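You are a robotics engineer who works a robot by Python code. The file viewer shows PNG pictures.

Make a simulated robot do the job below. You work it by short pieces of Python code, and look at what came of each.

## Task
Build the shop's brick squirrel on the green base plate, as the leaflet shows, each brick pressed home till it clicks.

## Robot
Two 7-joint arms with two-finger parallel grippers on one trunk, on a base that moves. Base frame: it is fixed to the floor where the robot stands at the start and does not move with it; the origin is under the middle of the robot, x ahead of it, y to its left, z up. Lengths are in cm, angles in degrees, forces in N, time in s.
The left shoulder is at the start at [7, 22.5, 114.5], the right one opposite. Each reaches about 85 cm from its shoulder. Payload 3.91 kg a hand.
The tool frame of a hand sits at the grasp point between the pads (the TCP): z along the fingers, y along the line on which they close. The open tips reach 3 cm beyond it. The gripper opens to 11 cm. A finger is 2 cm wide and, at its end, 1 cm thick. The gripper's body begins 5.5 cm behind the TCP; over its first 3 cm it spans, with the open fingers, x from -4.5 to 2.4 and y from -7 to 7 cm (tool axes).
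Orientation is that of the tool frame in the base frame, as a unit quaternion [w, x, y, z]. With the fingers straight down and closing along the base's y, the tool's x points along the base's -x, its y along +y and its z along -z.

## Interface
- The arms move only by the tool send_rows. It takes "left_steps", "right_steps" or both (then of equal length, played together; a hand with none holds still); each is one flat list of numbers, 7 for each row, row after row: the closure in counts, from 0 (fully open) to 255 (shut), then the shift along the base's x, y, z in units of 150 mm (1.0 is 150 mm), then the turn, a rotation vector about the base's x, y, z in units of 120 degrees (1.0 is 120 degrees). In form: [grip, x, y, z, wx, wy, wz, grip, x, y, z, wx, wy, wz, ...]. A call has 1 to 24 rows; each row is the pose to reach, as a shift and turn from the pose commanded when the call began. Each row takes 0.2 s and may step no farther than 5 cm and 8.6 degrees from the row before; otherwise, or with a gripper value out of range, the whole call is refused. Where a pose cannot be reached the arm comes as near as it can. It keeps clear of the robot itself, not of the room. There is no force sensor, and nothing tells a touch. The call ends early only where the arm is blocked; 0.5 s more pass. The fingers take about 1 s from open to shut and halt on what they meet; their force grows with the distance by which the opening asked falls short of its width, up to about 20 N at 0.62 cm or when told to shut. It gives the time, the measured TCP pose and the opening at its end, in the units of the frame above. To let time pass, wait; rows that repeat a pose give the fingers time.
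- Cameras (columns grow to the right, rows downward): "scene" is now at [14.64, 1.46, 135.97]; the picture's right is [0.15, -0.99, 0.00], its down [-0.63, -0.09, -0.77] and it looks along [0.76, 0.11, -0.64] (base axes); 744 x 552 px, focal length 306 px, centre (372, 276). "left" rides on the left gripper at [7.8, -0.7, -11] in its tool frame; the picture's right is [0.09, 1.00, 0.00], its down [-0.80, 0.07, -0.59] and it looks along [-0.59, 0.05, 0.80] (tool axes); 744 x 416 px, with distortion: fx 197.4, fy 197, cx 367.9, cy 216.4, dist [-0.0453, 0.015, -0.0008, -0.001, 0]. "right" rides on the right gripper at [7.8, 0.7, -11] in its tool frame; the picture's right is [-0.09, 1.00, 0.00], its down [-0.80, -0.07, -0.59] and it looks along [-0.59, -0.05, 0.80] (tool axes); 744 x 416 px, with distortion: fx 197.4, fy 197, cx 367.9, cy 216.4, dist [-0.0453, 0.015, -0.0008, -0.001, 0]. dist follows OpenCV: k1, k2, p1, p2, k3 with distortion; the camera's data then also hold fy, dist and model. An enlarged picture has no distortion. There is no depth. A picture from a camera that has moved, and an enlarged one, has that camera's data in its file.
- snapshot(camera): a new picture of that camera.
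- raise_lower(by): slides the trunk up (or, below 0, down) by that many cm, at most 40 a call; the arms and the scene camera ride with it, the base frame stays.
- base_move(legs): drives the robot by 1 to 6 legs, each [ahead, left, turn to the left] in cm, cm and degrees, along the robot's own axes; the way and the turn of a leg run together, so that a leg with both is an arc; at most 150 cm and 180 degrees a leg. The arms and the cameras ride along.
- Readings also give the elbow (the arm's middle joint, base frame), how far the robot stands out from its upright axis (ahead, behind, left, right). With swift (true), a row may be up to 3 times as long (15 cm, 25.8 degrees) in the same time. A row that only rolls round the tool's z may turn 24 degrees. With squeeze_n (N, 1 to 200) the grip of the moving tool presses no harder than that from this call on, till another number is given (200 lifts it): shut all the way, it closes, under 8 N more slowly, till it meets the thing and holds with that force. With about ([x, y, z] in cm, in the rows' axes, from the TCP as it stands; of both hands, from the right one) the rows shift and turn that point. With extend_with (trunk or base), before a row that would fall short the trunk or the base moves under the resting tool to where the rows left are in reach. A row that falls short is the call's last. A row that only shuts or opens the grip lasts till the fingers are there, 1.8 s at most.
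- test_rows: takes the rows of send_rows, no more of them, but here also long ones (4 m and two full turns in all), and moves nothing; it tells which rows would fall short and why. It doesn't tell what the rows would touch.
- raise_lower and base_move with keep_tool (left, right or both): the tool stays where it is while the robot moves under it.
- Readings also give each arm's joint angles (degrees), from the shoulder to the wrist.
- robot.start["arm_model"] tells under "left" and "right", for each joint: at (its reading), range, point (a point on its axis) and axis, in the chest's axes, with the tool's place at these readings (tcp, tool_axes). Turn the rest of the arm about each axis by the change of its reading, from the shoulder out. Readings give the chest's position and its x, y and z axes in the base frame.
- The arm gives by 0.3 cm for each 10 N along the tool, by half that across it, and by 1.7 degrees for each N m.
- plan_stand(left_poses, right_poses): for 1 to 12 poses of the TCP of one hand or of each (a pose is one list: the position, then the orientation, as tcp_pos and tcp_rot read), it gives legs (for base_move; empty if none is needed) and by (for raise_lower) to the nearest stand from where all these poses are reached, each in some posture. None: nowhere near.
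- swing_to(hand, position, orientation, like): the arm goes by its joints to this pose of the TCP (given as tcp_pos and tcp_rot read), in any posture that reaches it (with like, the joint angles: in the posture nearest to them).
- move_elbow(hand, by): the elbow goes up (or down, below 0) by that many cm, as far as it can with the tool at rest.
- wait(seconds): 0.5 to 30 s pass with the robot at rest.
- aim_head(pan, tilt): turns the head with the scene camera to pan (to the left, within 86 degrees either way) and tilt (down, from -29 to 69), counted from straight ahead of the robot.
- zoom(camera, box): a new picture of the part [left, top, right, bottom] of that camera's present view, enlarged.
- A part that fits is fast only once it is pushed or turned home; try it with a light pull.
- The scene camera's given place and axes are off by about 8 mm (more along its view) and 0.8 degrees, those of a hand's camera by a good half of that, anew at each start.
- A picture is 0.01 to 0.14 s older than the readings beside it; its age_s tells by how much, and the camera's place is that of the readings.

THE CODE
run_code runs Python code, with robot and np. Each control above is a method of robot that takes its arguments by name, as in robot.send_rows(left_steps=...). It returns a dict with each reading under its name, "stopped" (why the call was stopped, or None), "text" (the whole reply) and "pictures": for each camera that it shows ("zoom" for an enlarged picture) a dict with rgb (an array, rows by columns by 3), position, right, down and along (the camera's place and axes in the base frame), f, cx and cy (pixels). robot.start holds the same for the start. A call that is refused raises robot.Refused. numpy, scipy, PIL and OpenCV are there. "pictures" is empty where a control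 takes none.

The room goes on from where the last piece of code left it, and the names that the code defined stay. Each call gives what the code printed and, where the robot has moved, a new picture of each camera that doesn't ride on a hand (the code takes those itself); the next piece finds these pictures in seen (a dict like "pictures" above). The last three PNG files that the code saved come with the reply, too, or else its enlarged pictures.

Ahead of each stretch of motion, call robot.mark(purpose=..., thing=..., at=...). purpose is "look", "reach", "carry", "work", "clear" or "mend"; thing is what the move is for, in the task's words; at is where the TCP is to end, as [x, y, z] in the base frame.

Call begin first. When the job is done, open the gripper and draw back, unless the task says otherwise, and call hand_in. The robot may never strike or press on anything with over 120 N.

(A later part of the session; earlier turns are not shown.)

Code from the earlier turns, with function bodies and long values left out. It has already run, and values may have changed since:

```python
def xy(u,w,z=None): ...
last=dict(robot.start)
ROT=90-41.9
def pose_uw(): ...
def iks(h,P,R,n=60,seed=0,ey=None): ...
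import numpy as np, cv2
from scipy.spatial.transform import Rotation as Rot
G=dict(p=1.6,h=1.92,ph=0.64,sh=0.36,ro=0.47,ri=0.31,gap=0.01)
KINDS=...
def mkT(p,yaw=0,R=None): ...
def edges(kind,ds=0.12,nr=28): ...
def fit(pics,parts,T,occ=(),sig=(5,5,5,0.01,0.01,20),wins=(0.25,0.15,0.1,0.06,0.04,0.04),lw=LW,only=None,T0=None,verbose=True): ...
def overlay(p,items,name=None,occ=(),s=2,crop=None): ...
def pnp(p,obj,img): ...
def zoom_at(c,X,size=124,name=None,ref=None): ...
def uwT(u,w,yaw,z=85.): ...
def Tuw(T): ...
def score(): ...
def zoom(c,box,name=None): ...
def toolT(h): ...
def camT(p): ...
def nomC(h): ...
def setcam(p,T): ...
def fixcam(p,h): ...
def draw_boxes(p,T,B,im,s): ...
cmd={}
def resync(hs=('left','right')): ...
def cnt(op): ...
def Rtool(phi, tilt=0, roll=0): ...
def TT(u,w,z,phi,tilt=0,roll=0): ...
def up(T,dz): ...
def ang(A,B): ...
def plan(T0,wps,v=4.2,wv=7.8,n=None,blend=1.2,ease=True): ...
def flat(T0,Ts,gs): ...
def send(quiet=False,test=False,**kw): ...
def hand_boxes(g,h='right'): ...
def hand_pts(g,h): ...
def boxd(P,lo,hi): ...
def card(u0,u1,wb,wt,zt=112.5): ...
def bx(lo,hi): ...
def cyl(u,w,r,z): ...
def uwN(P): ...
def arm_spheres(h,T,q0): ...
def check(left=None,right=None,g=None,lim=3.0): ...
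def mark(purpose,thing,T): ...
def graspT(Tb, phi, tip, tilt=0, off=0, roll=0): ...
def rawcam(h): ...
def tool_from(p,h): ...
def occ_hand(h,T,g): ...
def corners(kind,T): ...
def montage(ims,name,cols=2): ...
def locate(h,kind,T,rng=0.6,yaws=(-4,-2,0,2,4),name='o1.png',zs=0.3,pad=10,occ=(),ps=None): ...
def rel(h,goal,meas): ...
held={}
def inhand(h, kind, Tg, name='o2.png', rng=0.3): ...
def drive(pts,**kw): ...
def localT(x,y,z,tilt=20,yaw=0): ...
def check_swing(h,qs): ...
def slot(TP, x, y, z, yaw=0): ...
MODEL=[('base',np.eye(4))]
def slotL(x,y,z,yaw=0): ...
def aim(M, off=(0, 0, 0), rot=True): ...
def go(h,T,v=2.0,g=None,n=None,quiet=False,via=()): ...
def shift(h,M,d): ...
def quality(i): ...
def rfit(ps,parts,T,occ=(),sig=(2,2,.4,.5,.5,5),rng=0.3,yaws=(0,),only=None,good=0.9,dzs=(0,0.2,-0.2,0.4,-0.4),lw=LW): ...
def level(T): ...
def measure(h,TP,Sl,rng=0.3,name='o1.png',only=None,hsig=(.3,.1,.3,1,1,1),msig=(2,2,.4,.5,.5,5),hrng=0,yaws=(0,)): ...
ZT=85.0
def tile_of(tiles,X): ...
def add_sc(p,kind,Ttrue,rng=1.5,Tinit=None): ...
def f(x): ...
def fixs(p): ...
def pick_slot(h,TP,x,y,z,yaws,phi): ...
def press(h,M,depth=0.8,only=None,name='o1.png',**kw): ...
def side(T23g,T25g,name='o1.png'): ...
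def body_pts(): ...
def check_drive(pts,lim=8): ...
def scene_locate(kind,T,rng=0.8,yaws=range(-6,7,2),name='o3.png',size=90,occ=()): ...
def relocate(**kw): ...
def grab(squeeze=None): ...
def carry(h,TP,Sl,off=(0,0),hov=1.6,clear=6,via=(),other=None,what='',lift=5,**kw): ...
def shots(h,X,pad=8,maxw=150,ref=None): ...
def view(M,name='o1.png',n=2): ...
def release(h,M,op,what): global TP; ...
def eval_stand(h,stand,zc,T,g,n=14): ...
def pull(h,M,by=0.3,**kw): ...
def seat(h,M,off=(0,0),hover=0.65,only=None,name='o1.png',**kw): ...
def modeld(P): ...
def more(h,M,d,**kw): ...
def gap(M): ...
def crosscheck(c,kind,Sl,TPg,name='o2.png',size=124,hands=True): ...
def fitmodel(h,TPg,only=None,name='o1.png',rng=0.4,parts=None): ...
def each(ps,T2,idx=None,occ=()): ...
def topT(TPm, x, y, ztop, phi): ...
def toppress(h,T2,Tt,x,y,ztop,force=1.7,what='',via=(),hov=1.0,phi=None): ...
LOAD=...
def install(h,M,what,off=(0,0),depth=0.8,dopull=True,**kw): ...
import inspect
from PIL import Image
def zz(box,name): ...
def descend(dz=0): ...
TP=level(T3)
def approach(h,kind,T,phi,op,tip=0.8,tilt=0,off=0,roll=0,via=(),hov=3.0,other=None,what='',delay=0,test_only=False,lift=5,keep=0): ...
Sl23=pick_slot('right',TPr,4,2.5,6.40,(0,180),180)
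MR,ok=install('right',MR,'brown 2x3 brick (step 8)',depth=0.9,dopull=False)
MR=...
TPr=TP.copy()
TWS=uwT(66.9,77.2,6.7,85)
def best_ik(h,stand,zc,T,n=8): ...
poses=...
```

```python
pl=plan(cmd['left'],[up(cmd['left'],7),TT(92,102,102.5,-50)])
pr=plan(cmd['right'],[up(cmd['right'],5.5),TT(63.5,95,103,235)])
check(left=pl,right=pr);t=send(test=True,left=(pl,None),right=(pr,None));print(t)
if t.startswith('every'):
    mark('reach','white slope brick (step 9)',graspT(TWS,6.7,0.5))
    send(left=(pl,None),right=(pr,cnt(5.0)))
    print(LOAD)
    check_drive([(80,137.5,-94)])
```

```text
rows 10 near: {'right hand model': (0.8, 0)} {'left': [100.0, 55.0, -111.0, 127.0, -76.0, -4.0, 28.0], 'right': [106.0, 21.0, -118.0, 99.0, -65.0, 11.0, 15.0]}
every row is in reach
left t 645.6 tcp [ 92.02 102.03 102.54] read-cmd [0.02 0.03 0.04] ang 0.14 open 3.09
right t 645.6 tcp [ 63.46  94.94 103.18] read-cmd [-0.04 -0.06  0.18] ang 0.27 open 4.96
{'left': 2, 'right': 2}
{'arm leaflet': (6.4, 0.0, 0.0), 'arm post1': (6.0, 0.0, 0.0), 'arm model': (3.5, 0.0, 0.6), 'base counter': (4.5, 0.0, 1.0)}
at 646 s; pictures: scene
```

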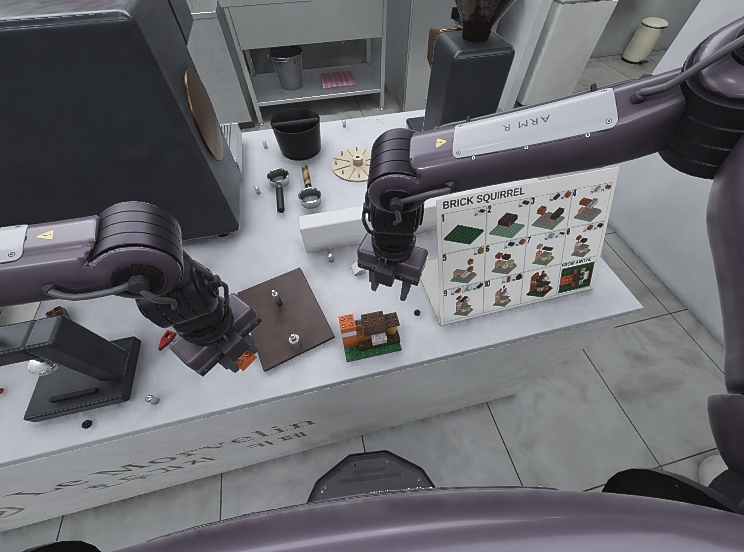

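```python
drive([(80,137.5,-94)])
q=fixs(zoom_at('scene',(TPr@slotL(3.5,2.5,4))[:3,3],size=90))
occ=[(b,toolT(h)) for h in cmd for b in hand_boxes(last[h+'_opening'],h)]
T2,i=rfit([q],MODEL,TPr,rng=0.8,yaws=(-1,0,1),sig=(5,5,.2,.2,.2,5),occ=occ);print(Tuw(T2),i['inl'])
Image.fromarray(cv2.convertScaleAbs(q['rgb'],alpha=1.4)).save('o1.png')
overlay(q,[(MODEL,T2)],s=1,name='o2.png')
print(Tuw(cmd['left']),Tuw(cmd['right']))
TWSs=scene_locate('slope',TWS,size=60)
```

```text
drive None 647.1 [ 80.41 137.32 -93.8 ]
[ 68.31  97.07  85.15 179.47] 0.9512083927504162
[ 98.44 100.37 102.34 -46.52] [  70.55   91.49  103.17 -121.46]
scene slope [66.01 77.21 85.   14.38] 0.64
at 647 s; pictures: scene, o1.png, o2.png, o3.png
```

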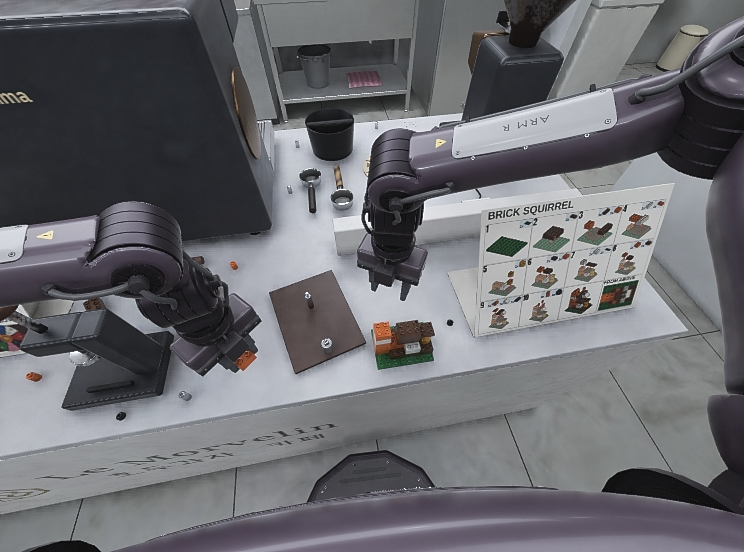

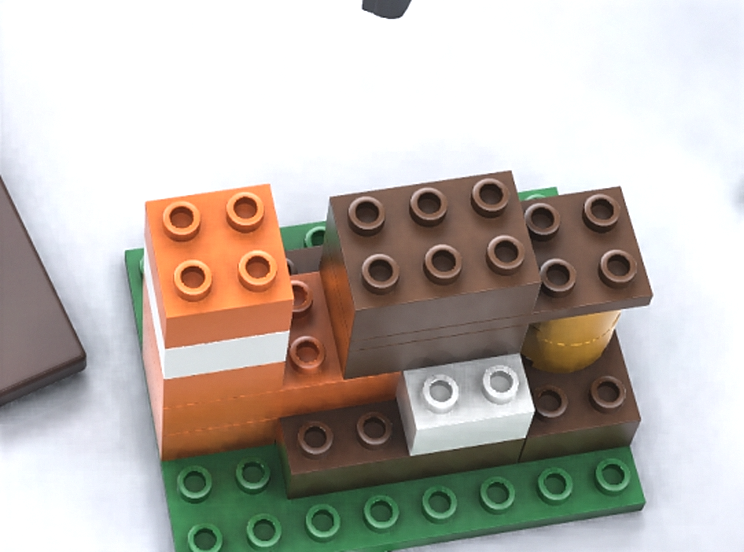

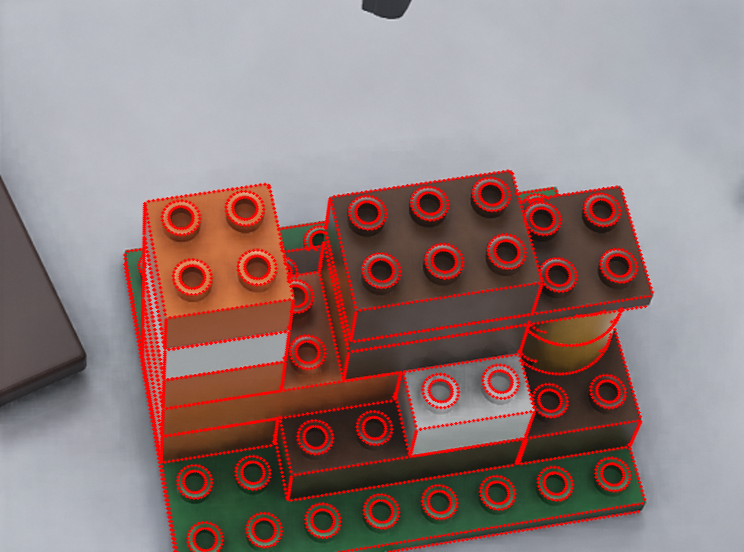

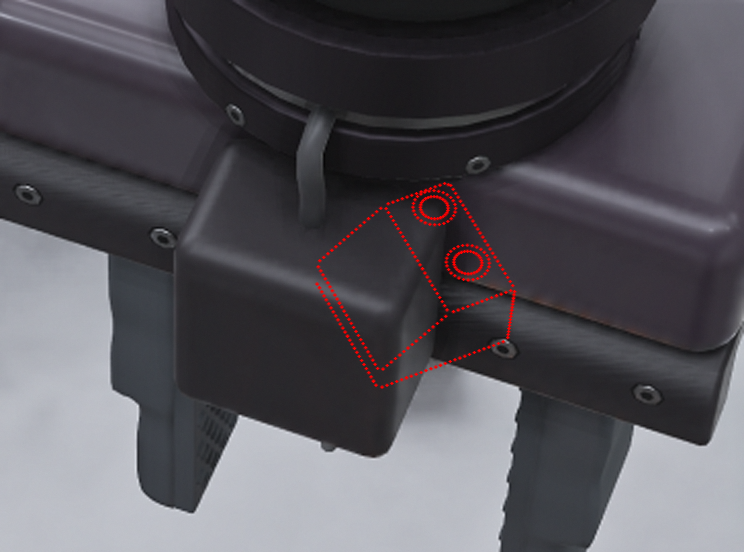

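```python
TPr=level(T2);TPr[2,3]=ZT;TP=TPr.copy()
for o in (0.6,-0.6): print(o,(np.linalg.inv(graspT(TWS,6.7,0.5,off=o))@TWS)[:3,3])
viaR=[TT(68.5,84,101,-55)]
approach('right','slope',TWS,6.7,5.2,tip=0.5,off=-0.6,via=viaR,test_only=True,lift=4)
gT=graspT(TWS,6.7,0.5,off=-0.6)
print(send(test=True,right=(plan(cmd['right'],viaR+[up(gT,6),up(gT,-0.3)]),None)))
```

```text
0.6 [-0.6 -0.   3.5]
-0.6 [ 0.6 -0.   3.5]
rows 20 near: {} {'left': [102.0, 55.0, -114.0, 128.0, -74.0, -3.0, 29.0], 'right': [88.0, -2.0, -147.0, 47.0, -41.0, 33.0, -125.0]}
every row is in reach
every row is in reach
at 647 s; pictures: scene
```

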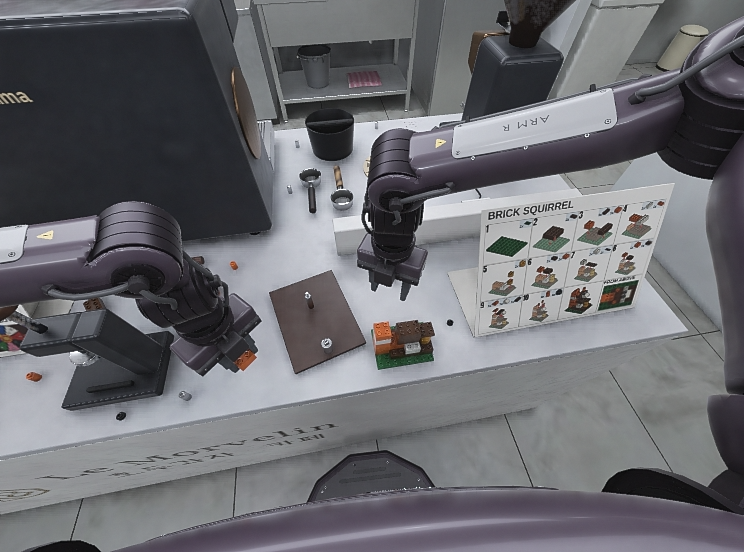

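```python
approach('right','slope',TWS,6.7,5.2,tip=0.5,off=-0.6,via=viaR,lift=4,what='white slope brick (step 9)')
TWS=relocate(name='o2.png',rng=0.8)
print(last['right_joint angles'])
p=robot.snapshot(camera='right')['pictures']['right'];Image.fromarray(p['rgb']).resize((1488,832),Image.BICUBIC).save('o1.png')
```

```text
rows 20 near: {} {'left': [102.0, 55.0, -114.0, 128.0, -74.0, -3.0, 29.0], 'right': [88.0, -2.0, -147.0, 47.0, -41.0, 33.0, -125.0]}
every row is in reach
right t 651.5 tcp [66.09 77.23 91.63] read-cmd [-0.21  0.1   0.13] ang 0.47 open 5.17
fit n=290 med=0.49px inl=0.86 sd [0.01 0.01 0.03 0.25 0.25 0.23] moved [-0.02  0.08 -0.11  0.01  0.23  0.2 ]
slope at [66.75 77.3  84.89  6.9 ]
[88.5, 2.7, -130.7, 47.5, -56.9, 25.0, -137.6]
at 652 s; pictures: scene, o2.png, o1.png
```

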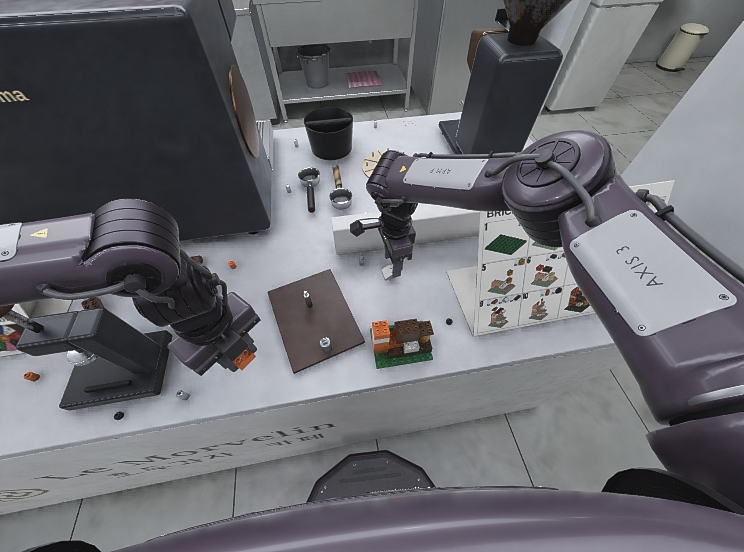

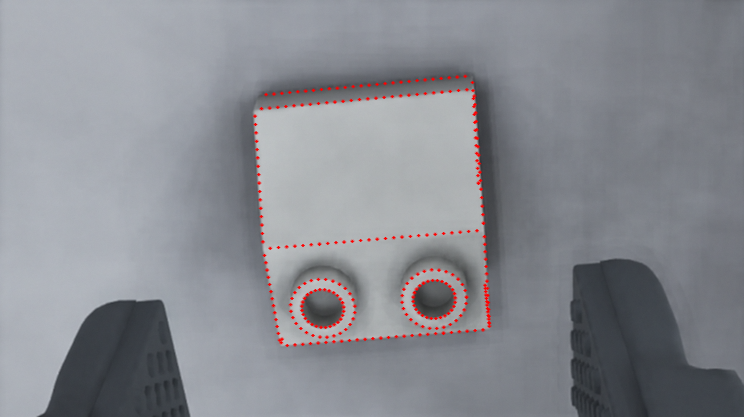

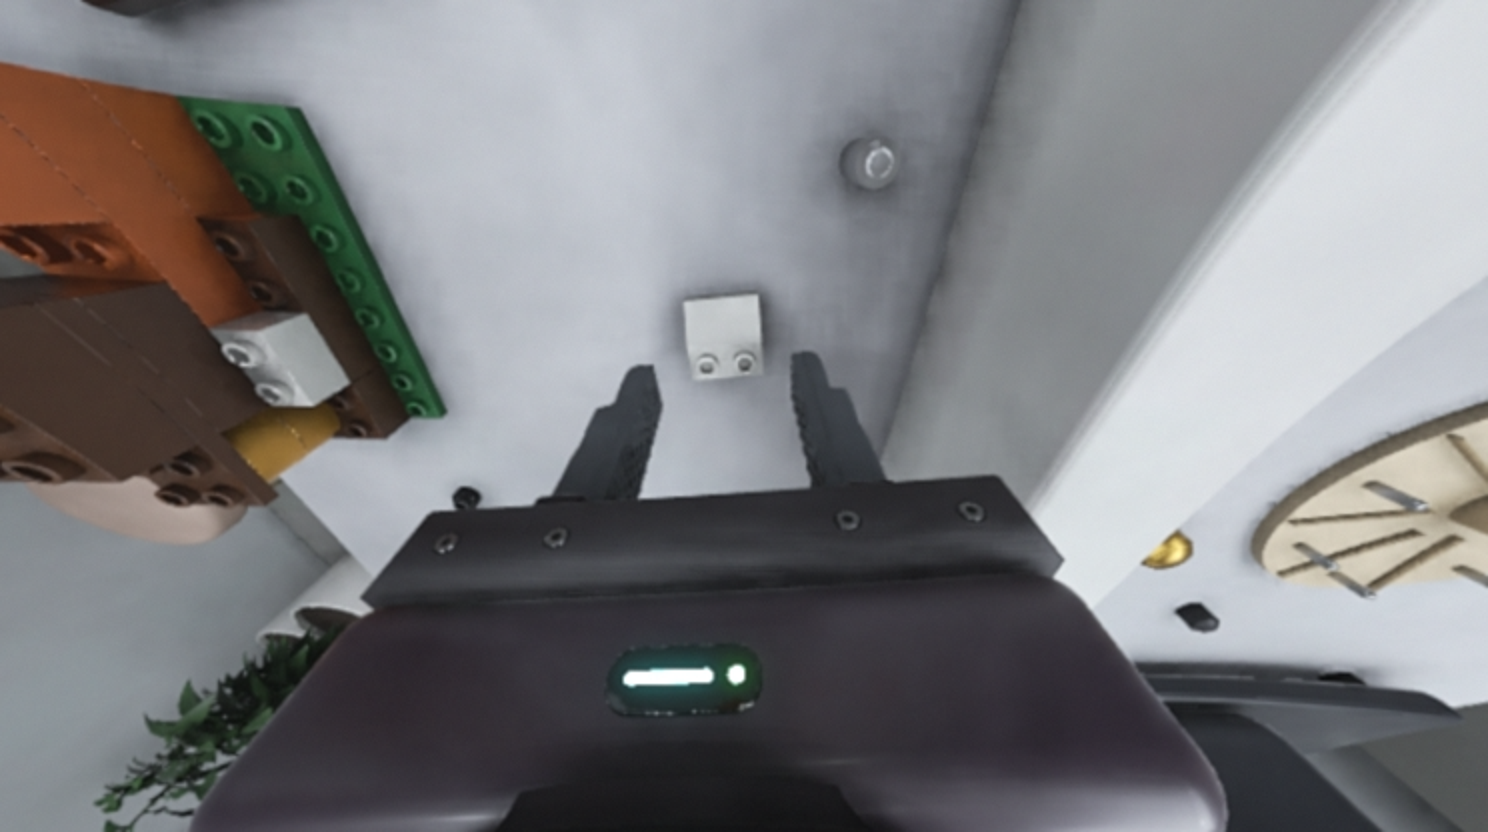

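```python
grab()
SlS=slotL(5.5,2.5,8.32,0)
Tg=TPr@SlS@np.linalg.inv(held['right'][1]);print(Tuw(Tg))
c=Tuw(cmd['right'])
wps=[TT(c[0],c[1],c[2]+4,c[3]-4),TT(66.2,82,100,-55),TT(66,90,102.5,-125),up(Tg,4.5),up(Tg,1.6)]
pr=plan(cmd['right'],wps,wv=8.3);print(len(pr))
check(right=pr+[Tg]);print(send(test=True,right=(pr,None)))
for T in pr: print(np.round(Tuw(T),1))
```

```text
right t 654.1 tcp [66.19 77.24 88.61] read-cmd [-0.17  0.08  0.22] ang 0.69 open 3.07
fit n=233 med=0.68px inl=0.74 sd [0.02 0.02 0.03 0.7  0.64 0.54] moved [-0.05  0.   -0.12 -0.82  0.35  0.38]
in hand [ 0.6  -0.    3.62] change [ 0.   -0.    0.12] [-0.85  0.29 -0.39]
[ 65.71  97.15  97.59 179.08]
26
rows 27 near: {'right hand model': (0.2, 26)} {'left': [103.0, 55.0, -114.0, 128.0, -75.0, -2.0, 28.0], 'right': [82.0, 37.0, -98.0, 109.0, -79.0, -11.0, 69.0]}
right hand would fall short: row 22, 23, 24 (row 22: joint 3, 7 at its end (1 is at the shoulder); short by 0.3 cm and 102.0 degrees; another posture of the arm reaches the last pose; with extend_with the robot looks for a place from which the rows are in reach)
[66.3 77.2 90.8  4.4]
[66.3 77.6 93.  -2. ]
[ 66.3  78.2  94.1 -10. ]
[ 66.3  78.9  95.1 -18. ]
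[ 66.3  79.6  96.2 -26. ]
[ 66.3  80.2  97.2 -34. ]
[ 66.2  80.9  98.3 -42. ]
[ 66.2  81.6  99.3 -50. ]
[ 66.2  82.3 100.1 -58. ]
[ 66.2  83.3 100.4 -66. ]
[ 66.1  84.2 100.7 -73.9]
[ 66.1  85.1 101.  -81.9]
[ 66.1  86.  101.2 -89.9]
[ 66.1  86.9 101.5 -97.9]
[  66.1   87.8  101.8 -105.9]
[  66.    88.7  102.1 -113.9]
[  66.    89.6  102.4 -121.9]
[  66.    90.6  102.5 -129.9]
[  65.9   91.6  102.4 -137.9]
[  65.9   92.7  102.3 -145.9]
[  65.8   93.7  102.3 -153.9]
[  65.8   94.7  102.2 -161.9]
[  65.8   95.7  102.2 -169.9]
[  65.7   96.7  102.  -177.7]
[ 65.7  97.1 100.5 179.2]
[ 65.7  97.2  99.2 179.1]
at 654 s; pictures: scene, o2.png
```

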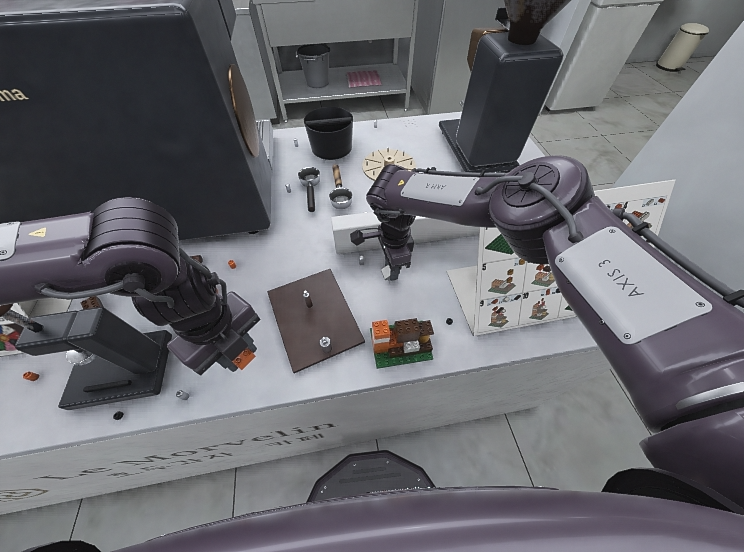

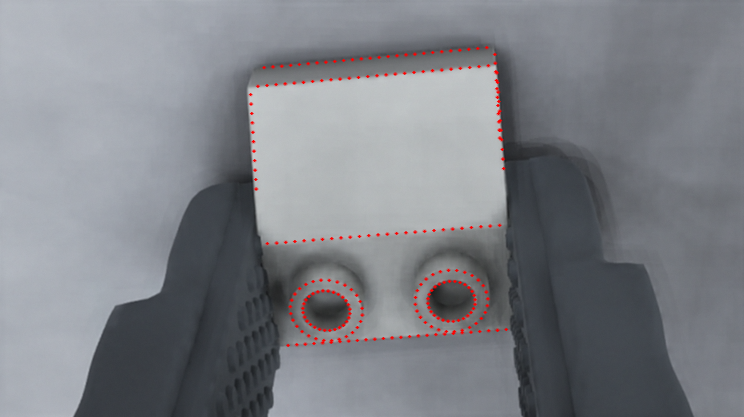

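```python
ref=rawcam('right');Tt=tool_from(ref,'right');Tb=Tt@held['right'][1]
q=zoom_at('right',(Tb@mkT([0,0,1.3]))[:3,3],size=90);q=fixcam(q,'right')
o=overlay(q,[('slope',Tb)],s=1)
montage([q['rgb'],o],'o1.png')
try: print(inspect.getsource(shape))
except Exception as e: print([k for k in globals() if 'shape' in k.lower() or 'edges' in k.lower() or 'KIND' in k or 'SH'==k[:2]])
```

```text
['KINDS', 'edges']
at 654 s; pictures: o1.png
```

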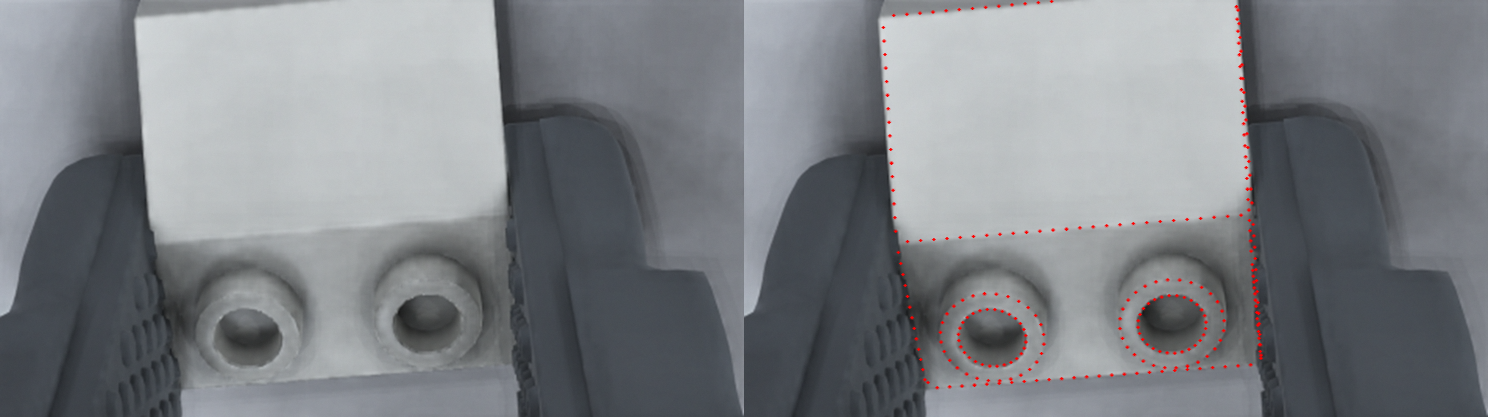

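```python
print(KINDS.keys());print({k:(v if len(str(v))<200 else type(v)) for k,v in KINDS['slope'].items()} if isinstance(KINDS['slope'],dict) else KINDS['slope'])
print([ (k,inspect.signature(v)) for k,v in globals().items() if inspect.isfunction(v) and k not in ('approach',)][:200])
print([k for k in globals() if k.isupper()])
```

```text
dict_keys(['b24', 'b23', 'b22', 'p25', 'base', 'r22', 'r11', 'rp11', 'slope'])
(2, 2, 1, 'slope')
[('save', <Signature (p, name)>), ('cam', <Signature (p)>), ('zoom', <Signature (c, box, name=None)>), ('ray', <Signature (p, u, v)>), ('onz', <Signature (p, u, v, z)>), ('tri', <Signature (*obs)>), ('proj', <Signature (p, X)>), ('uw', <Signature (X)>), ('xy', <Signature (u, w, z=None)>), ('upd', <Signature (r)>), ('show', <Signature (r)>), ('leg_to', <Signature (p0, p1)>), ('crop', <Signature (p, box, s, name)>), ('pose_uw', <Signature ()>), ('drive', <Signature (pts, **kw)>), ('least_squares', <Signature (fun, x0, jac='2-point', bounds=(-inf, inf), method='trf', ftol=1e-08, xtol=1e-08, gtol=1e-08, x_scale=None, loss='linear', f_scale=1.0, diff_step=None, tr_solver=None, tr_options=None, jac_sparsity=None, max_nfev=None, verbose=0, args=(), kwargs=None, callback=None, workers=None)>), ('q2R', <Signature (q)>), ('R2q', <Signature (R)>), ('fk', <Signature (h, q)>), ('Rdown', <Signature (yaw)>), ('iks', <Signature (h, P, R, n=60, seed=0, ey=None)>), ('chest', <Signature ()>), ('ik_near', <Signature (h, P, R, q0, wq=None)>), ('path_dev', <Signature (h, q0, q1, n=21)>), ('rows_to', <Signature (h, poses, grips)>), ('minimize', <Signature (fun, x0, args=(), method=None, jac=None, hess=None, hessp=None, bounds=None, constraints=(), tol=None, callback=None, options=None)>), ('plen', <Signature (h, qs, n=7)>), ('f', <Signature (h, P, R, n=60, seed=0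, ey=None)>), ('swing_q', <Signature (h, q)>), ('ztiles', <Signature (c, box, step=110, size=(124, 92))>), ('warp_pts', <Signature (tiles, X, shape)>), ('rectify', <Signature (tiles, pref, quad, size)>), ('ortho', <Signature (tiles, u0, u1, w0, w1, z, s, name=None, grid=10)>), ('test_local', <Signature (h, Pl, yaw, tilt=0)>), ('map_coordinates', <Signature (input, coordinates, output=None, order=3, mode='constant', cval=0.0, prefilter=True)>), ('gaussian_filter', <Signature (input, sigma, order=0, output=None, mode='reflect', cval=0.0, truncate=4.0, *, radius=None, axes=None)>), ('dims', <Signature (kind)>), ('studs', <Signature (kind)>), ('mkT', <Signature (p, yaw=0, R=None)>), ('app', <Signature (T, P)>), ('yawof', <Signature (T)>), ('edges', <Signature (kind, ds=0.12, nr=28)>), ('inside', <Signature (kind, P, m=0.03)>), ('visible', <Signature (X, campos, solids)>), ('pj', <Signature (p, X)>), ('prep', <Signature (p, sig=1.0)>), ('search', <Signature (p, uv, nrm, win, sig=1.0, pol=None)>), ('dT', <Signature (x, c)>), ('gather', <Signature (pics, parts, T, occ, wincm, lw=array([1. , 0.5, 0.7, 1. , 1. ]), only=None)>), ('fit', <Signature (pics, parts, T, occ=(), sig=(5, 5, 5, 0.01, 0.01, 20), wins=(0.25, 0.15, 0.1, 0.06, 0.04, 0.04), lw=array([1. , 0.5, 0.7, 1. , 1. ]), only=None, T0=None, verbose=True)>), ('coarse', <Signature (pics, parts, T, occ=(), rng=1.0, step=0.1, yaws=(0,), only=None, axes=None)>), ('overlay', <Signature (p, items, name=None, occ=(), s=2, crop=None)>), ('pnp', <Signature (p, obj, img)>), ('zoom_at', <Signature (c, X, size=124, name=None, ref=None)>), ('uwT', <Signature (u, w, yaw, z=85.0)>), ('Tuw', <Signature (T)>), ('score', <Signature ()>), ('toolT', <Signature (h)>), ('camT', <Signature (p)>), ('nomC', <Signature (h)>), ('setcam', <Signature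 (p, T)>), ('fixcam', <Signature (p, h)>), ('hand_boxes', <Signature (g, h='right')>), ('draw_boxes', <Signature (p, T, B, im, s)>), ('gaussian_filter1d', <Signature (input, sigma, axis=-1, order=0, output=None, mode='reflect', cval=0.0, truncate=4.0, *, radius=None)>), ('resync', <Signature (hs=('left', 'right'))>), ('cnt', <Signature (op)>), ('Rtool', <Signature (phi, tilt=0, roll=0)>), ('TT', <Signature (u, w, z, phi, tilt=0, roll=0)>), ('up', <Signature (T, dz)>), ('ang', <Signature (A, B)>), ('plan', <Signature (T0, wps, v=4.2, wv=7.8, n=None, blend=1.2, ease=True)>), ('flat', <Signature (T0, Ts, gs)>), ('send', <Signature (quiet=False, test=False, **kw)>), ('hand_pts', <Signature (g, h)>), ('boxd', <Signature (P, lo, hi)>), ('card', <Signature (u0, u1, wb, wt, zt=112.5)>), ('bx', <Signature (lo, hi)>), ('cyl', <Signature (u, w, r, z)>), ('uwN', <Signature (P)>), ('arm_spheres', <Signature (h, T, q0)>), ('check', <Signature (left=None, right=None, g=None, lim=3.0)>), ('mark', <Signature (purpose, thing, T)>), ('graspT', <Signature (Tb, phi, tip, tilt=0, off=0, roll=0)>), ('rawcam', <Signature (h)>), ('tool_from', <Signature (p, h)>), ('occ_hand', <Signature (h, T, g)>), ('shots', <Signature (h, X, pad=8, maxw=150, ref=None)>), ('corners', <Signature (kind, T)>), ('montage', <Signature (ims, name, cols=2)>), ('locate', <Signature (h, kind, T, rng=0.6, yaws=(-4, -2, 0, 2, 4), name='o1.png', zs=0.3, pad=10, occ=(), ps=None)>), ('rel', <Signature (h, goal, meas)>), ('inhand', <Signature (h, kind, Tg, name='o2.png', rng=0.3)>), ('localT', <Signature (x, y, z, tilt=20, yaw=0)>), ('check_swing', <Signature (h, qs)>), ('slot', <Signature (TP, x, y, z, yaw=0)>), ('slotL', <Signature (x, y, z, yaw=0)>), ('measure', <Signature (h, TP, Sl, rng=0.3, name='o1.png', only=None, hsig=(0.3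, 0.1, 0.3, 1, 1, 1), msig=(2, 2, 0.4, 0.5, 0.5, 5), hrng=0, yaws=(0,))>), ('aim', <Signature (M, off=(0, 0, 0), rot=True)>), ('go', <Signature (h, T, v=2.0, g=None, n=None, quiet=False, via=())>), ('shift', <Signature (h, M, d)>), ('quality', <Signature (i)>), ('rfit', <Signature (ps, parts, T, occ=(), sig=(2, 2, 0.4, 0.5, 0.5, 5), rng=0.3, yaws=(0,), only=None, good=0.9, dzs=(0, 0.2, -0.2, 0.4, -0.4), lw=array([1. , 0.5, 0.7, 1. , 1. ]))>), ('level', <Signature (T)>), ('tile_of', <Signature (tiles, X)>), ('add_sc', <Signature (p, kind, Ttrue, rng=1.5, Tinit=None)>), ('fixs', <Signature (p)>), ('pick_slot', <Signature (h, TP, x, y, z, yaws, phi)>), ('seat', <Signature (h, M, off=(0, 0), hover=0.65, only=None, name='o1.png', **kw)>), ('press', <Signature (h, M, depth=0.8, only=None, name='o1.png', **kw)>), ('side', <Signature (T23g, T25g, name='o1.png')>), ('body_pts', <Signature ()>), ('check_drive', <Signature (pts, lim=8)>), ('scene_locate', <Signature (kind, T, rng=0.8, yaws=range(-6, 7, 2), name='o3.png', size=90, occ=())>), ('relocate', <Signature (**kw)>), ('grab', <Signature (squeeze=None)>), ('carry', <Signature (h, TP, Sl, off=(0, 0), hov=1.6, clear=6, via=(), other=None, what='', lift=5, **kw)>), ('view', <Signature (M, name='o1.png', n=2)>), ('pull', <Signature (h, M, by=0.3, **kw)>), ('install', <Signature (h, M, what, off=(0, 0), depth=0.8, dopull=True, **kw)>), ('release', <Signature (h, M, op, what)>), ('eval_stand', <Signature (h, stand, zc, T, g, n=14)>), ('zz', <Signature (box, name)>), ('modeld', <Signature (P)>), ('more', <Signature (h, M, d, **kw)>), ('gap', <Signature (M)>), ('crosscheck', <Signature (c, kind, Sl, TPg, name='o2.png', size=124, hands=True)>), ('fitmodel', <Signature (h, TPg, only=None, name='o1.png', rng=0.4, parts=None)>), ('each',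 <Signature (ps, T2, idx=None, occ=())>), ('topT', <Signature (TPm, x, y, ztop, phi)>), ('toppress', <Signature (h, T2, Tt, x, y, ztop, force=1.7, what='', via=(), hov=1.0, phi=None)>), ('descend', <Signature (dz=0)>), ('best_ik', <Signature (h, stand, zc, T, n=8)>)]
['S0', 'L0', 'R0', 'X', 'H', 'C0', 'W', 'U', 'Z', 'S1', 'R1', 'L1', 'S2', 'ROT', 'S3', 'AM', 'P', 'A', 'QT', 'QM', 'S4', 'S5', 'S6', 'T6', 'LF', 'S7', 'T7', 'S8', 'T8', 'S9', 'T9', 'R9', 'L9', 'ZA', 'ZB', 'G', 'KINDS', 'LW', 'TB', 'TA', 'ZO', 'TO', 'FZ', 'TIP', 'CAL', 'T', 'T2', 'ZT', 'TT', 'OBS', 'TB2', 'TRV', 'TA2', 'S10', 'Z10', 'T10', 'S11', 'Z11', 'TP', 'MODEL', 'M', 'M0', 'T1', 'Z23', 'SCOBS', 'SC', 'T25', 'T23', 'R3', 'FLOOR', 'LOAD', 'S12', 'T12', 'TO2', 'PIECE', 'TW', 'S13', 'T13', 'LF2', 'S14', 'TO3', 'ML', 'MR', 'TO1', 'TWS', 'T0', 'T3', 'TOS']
at 654 s; pictures: none, as the robot has not moved
```

```python
E=edges('slope');print(type(E),[np.shape(e) for e in E]);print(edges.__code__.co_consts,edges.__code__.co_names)
```

```text
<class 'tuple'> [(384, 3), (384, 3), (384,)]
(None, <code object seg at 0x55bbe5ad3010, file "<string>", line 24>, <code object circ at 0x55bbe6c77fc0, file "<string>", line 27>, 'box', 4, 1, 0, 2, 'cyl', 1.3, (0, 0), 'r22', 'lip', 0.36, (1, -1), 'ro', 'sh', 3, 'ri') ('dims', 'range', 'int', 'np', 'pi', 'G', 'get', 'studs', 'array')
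at 654 s; pictures: none, as the robot has not moved
```

```python
print(G)
lip0=G['lip']
data={}
for h in ('right','left'):
    ref=rawcam(h);Tt=tool_from(ref,h);Tb=Tt@held[h][1];data[h]=(shots(h,corners('slope',Tb),ref=ref,maxw=190),Tt,Tb)
for lip in (0.5,0.64,0.72,0.8,0.88,0.96):
    G['lip']=lip
    for h,(ps,Tt,Tb) in data.items():
        T2,i=fit(ps,'slope',Tb,sig=(1,1,.5,2,2,3),wins=(.12,.08,.05,.04,.04),verbose=False)
        Tn=np.linalg.inv(Tt)@T2;print(lip,h,'inl %.2f'%i['inl'],i['n'],{k:np.round(v,2) for k,v in i.items() if k in('med',)},Tn[:3,3],np.degrees(Tn[:2,2]))
G['lip']=lip0
```

```text
{'p': 1.6, 'h': 1.92, 'ph': 0.64, 'sh': 0.425, 'ro': 0.46, 'ri': 0.3, 'gap': 0.028, 'lip': 0.64}
0.5 right inl 0.73 210 {'med': np.float64(0.76)} [0.46 0.03 3.82] [ 0.84 -2.23]
0.5 left inl 0.77 191 {'med': np.float64(0.58)} [-0.09 -0.02  3.47] [0.78 0.38]
0.64 right inl 0.76 227 {'med': np.float64(0.6)} [0.59 0.01 3.64] [ 0.08 -1.51]
0.64 left inl 0.67 217 {'med': np.float64(0.5)} [-0.11 -0.02  3.5 ] [0.63 0.13]
0.72 right inl 0.76 236 {'med': np.float64(0.64)} [0.69 0.   3.53] [-0.93 -1.16]
0.72 left inl 0.76 216 {'med': np.float64(0.41)} [-0.11 -0.02  3.5 ] [0.56 0.27]
0.8 right inl 0.80 231 {'med': np.float64(0.59)} [0.71 0.02 3.48] [-0.27 -1.35]
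0.8 left inl 0.81 218 {'med': np.float64(0.76)} [-0.06 -0.02  3.43] [0.99 0.37]
0.88 right inl 0.76 206 {'med': np.float64(0.63)} [0.69 0.02 3.53] [-0.6  -1.48]
0.88 left inl 0.76 187 {'med': np.float64(0.43)} [ 0.06 -0.02  3.29] [0.12 0.26]
0.96 right inl 0.77 205 {'med': np.float64(0.68)} [0.6  0.01 3.63] [ 0.14 -1.37]
0.96 left inl 0.74 191 {'med': np.float64(0.52)} [-0.1  -0.02  3.49] [0.77 0.43]
at 654 s; pictures: 1083_zoom.png, 1085_zoom.png
```

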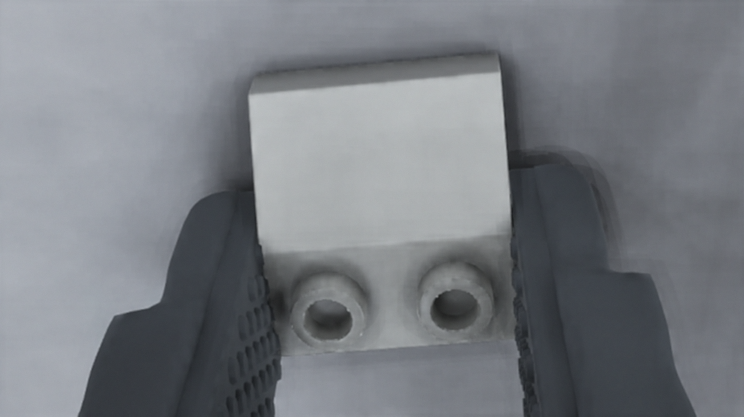

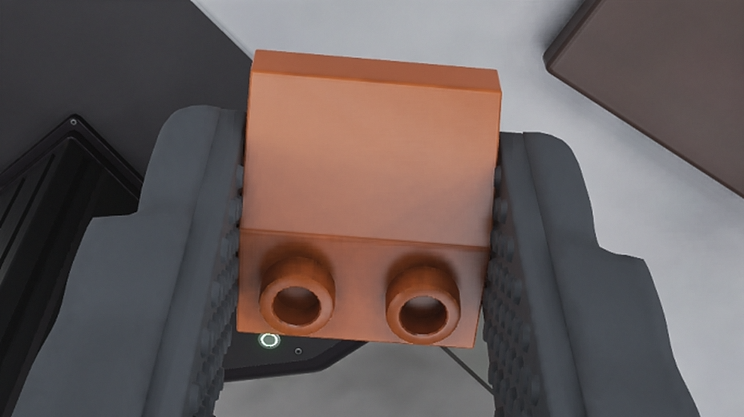

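```python
edges0=edges if edges.__name__=='edges' and 'edges0' not in globals() else edges0
SLP=dict(sy=1.0,dx=0.0,sy2=1.0,rx=0.0)
def edges(kind,ds=0.12,nr=28):
    P,D,L=edges0(kind,ds,nr)
    if kind=='slope':
        P=P.copy();m=(P[:,0]>0.03)&(P[:,2]<1.93);P[m,1]*=SLP['sy'];P[m,0]*=1+SLP['dx']/1.6
        m2=(P[:,0]<=0.03)&(P[:,2]<1.93);P[m2,1]*=SLP['sy2']
        m3=(np.abs(P[:,0])<0.03)&(P[:,2]<1.93)&(np.abs(D[:,1])>0.9);P[m3,0]+=SLP['rx']
    return P,D,L
res=[]
for lip in (0.56,0.64,0.72):
  for sy in (1.0,1.012,1.024):
    for dx in (0,0.03):
      G['lip']=lip;SLP.update(sy=sy,dx=dx);r=[]
      for h,(ps,Tt,Tb) in data.items():
        T2,i=fit(ps,'slope',Tb,sig=(1,1,.5,2,2,3),wins=(.12,.08,.05,.04,.04),verbose=False)
        Tn=np.linalg.inv(Tt)@T2;r.append((round(float(i['inl']),2),i['n'],round(float(i['med']),2),np.round(Tn[:3,3],2).tolist(),np.round(np.degrees(Tn[:2,2]),1).tolist()))
      print(lip,sy,dx,r)
G['lip']=lip0;SLP.update(sy=1,dx=0)
```

```text
0.56 1.0 0 [(0.72, 223, 0.68, [0.52, 0.02, 3.74], [0.3, -1.9]), (0.67, 217, 0.69, [-0.12, -0.02, 3.52], [0.6, 0.3])]
0.56 1.0 0.03 [(0.68, 219, 0.83, [0.45, 0.03, 3.84], [0.6, -2.2]), (0.62, 217, 0.72, [-0.18, -0.01, 3.58], [1.0, 0.2])]
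0.56 1.012 0 [(0.7, 230, 0.69, [0.53, -0.01, 3.74], [0.2, -1.2]), (0.67, 217, 0.77, [-0.13, -0.01, 3.52], [0.6, 0.0])]
0.56 1.012 0.03 [(0.74, 219, 0.62, [0.45, 0.01, 3.85], [0.7, -1.8]), (0.63, 219, 0.69, [-0.18, -0.01, 3.58], [1.0, 0.1])]
0.56 1.024 0 [(0.76, 232, 0.56, [0.52, -0.04, 3.75], [0.2, -0.4]), (0.71, 221, 0.87, [-0.14, -0.01, 3.54], [0.7, 0.0])]
0.56 1.024 0.03 [(0.69, 230, 0.68, [0.46, -0.04, 3.83], [0.7, -0.7]), (0.62, 222, 0.65, [-0.18, 0.0, 3.59], [1.0, -0.1])]
0.64 1.0 0 [(0.76, 227, 0.6, [0.59, 0.01, 3.64], [0.1, -1.5]), (0.67, 217, 0.5, [-0.11, -0.02, 3.5], [0.6, 0.1])]
0.64 1.0 0.03 [(0.76, 221, 0.63, [0.52, 0.02, 3.74], [0.4, -1.9]), (0.77, 216, 0.44, [-0.16, -0.02, 3.56], [1.1, 0.2])]
0.64 1.012 0 [(0.81, 231, 0.56, [0.59, -0.02, 3.65], [0.0, -0.6]), (0.64, 217, 0.69, [-0.12, -0.01, 3.52], [0.6, 0.0])]
0.64 1.012 0.03 [(0.72, 228, 0.63, [0.53, -0.02, 3.74], [0.3, -0.8]), (0.74, 221, 0.37, [-0.16, -0.01, 3.56], [1.1, 0.1])]
0.64 1.024 0 [(0.82, 232, 0.61, [0.58, -0.02, 3.68], [0.1, -0.9]), (0.68, 218, 0.73, [-0.2, 0.0, 3.61], [1.0, -0.2])]
0.64 1.024 0.03 [(0.8, 230, 0.47, [0.52, -0.03, 3.76], [0.3, -0.8]), (0.72, 223, 0.4, [-0.17, -0.01, 3.56], [1.1, 0.1])]
0.72 1.0 0 [(0.76, 236, 0.64, [0.69, 0.0, 3.53], [-0.9, -1.2]), (0.76, 216, 0.41, [-0.11, -0.02, 3.5], [0.6, 0.3])]
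0.72 1.0 0.03 [(0.73, 236, 0.73, [0.63, -0.01, 3.61], [-0.8, -0.9]), (0.76, 218, 0.63, [-0.18, -0.01, 3.59], [0.9, 0.1])]
0.72 1.012 0 [(0.77, 237, 0.78, [0.66, 0.0, 3.57], [-0.5, -1.2]), (0.77, 218, 0.41, [-0.11, -0.01, 3.51], [0.6, 0.2])]
0.72 1.012 0.03 [(0.76, 231, 0.65, [0.61, -0.0, 3.64], [-0.5, -1.2]), (0.76, 220, 0.58, [-0.18, -0.0, 3.59], [0.9, -0.0])]
0.72 1.024 0 [(0.63, 235, 0.88, [0.62, -0.01, 3.61], [0.2, -0.9]), (0.75, 220, 0.43, [-0.12, -0.02, 3.51], [0.6, 0.5])]
0.72 1.024 0.03 [(0.68, 231, 0.82, [0.59, -0.02, 3.67], [-0.2, -0.9]), (0.74, 222, 0.6, [-0.19, -0.01, 3.6], [0.9, 0.1])]
at 654 s; pictures: none, as the robot has not moved
```

```python
ps,Tt,Tb=data['left']
T2,i=fit(ps,'slope',Tb,sig=(1,1,.5,2,2,3),wins=(.12,.08,.05,.04,.04),verbose=False)
q=fixcam(zoom_at('left',(T2@mkT([0,0,1.3]))[:3,3],size=124),'left')
o=overlay(q,[('slope',T2)],s=3)
print(o.shape)
Image.fromarray(np.array(o)[:,500:1750]).save('o1.png')
```

```text
(1251, 2232, 3)
at 654 s; pictures: o1.png
```

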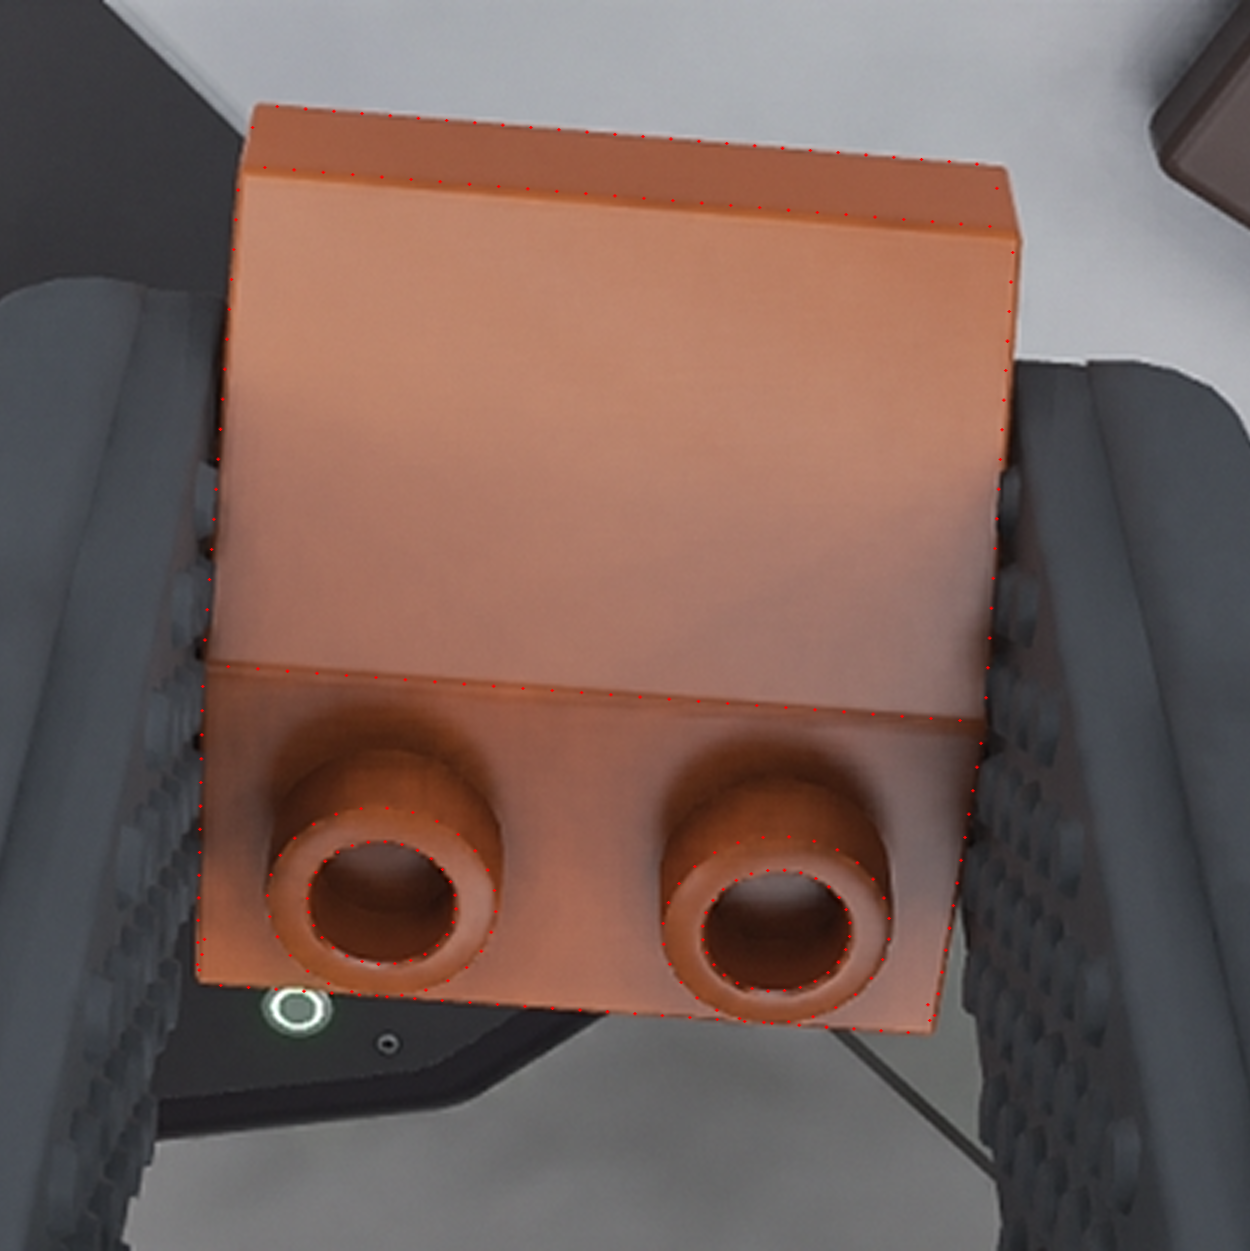

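```python
def edges(kind,ds=0.12,nr=28):
    P,D,L=edges0(kind,ds,nr)
    if kind=='slope':
        al=np.abs(D[:,1])>0.99
        m=al&(((np.abs(P[:,0])<0.06)&(np.abs(P[:,2]-1.92)<0.02))|((P[:,0]>1.5)&(np.abs(P[:,2]-G['lip'])<0.02)))
        return P[~m],D[~m],L[~m]
    return P,D,L
for lip in (0.64,0.7,0.76):
  G['lip']=lip
  for h,(ps,Tt,Tb) in data.items():
    T2,i=fit(ps,'slope',Tb,sig=(1,1,.5,1,1,3),wins=(.12,.08,.05,.04,.04),verbose=False)
    Tn=np.linalg.inv(Tt)@T2;print(lip,h,(round(float(i['inl']),2),i['n'],round(float(i['med']),2),np.round(Tn[:3,3],2).tolist(),np.round(np.degrees(Tn[:2,2]),1).tolist()),np.round(i['sd'],2))
G['lip']=0.68
```

```text
0.64 right (0.86, 187, 0.41, [0.71, 0.0, 3.49], [-0.2, -1.1]) [0.02 0.02 0.03 0.54 0.53 0.5 ]
0.64 left (0.85, 166, 0.34, [-0.1, -0.01, 3.49], [0.4, 0.1]) [0.02 0.02 0.03 0.42 0.7  0.53]
0.7 right (0.85, 187, 0.38, [0.7, 0.01, 3.49], [-0.2, -1.2]) [0.02 0.02 0.03 0.52 0.53 0.48]
0.7 left (0.85, 166, 0.33, [-0.1, -0.01, 3.49], [0.4, 0.0]) [0.02 0.02 0.03 0.42 0.7  0.53]
0.76 right (0.87, 183, 0.42, [0.7, 0.01, 3.5], [-0.2, -1.3]) [0.02 0.02 0.03 0.51 0.52 0.47]
0.76 left (0.88, 166, 0.33, [-0.1, -0.01, 3.49], [0.4, 0.0]) [0.02 0.02 0.03 0.42 0.7  0.52]
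at 654 s; pictures: none, as the robot has not moved
```

```python
for h,(ps,Tt,Tb) in data.items():
    T2,i=fit(ps,'slope',Tb,sig=(1,1,.5,1,1,3),wins=(.12,.08,.05,.04,.04),verbose=False);held[h]=('slope',np.linalg.inv(Tt)@T2)
Tg=TPr@SlS@np.linalg.inv(held['right'][1]);print(Tuw(Tg))
c=Tuw(cmd['right'])
p1=plan(cmd['right'],[TT(c[0],c[1],c[2]+4,c[3]-4),TT(66.2,82,100,-55),TT(66,89,102.3,-120)],wv=8.3)
p2=plan(p1[-1],[up(Tg,4.5),up(Tg,1.6)],wv=8.3)
print(len(p1),len(p2));check(right=p1+p2+[Tg]);t=send(test=True,right=(p1,None));print(t)
if t.startswith('every'):
    mark('carry','white slope brick onto the head (step 9)',Tg);send(right=(p1,None))
    t=send(test=True,right=(p2,None));print(t)
    if t.startswith('every'):
        send(right=(p2,None));print(last['right_joint angles'])
        MR=measure('right',TPr,SlS,rng=0.6,yaws=(-1,0,1),name=None);view(MR)
```

```text
[ 65.8   97.15  97.45 178.72]
18 10
rows 29 near: {'right hand model': (0.0, 28)} {'left': [103.0, 55.0, -114.0, 128.0, -75.0, -2.0, 28.0], 'right': [82.0, 37.0, -98.0, 109.0, -79.0, -11.0, 69.0]}
every row is in reach
right t 658.2 tcp [ 65.87  89.24 102.17] read-cmd [-0.13  0.24 -0.13] ang 0.36 open 3.07
every row is in reach
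right t 660.8 tcp [65.55 97.45 99.16] read-cmd [-0.25  0.3   0.11] ang 0.50 open 3.07
[99.6, 34.2, -115.6, 114.1, -68.0, -2.2, 75.2]
held inl 0.92 n 290 slip [-0.04 -0.    0.04] [-0.14 -0.41 -0.19] | model inl 0.94 n 2439 [ 68.35  96.83  84.94 179.55] tilt [-0.25 -0.18]
   piece off its place (plate axes): [0.107, -0.48, 1.694] rot [0.25 0.15 0.37]
at 661 s; pictures: scene, o1.png
```

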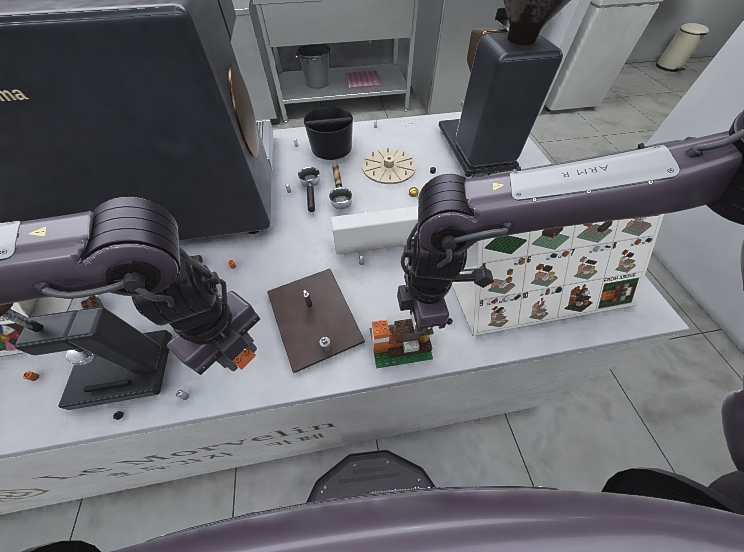

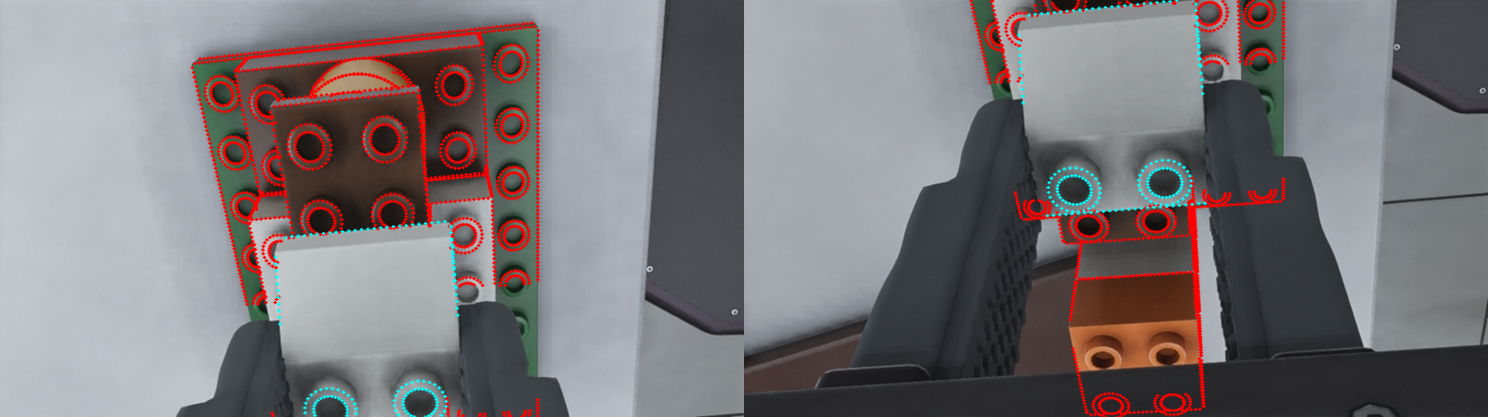

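```python
MR,ok=install('right',MR,'white slope brick (step 9)',depth=0.55,dopull=False)
```

```text
held inl 0.87 n 280 slip [ 0.01  0.02 -0.02] [-0.37 -0.24 -0.07] | model inl 0.97 n 2142 [ 68.3   96.93  85.   179.68] tilt [-0.17 -0.11]
   piece off its place (plate axes): [-0.115, 0.201, 0.53] rot [-0.22  0.38 -0.12]
held inl 0.91 n 269 slip [-0.01 -0.01  0.03] [ 0.15  0.16 -0.03] | model inl 0.96 n 2298 [ 68.41  96.95  84.93 179.58] tilt [-0.28 -0.23]
   piece off its place (plate axes): [0.04, 0.027, 0.45] rot [ 0.04  0.21 -0.04]
held inl 0.92 n 289 slip [-0.    0.    0.01] [-0.    0.    0.01] | model inl 0.94 n 2270 [ 68.36  96.94  84.98 179.66] tilt [-0.28 -0.05]
   piece off its place (plate axes): [0.015, 0.035, 0.442] rot [ 0.07  0.12 -0.09]
held inl 0.92 n 282 slip [ 0.    0.   -0.01] [ 0.01 -0.02 -0.02] | model inl 0.95 n 2266 [ 68.36  96.93  84.98 179.65] tilt [-0.25 -0.02]
   piece off its place (plate axes): [0.007, 0.038, 0.447] rot [-0.05  0.14 -0.07]
NOT DONE [0.65 0.01 3.54]
at 665 s; pictures: scene, o1.png
```

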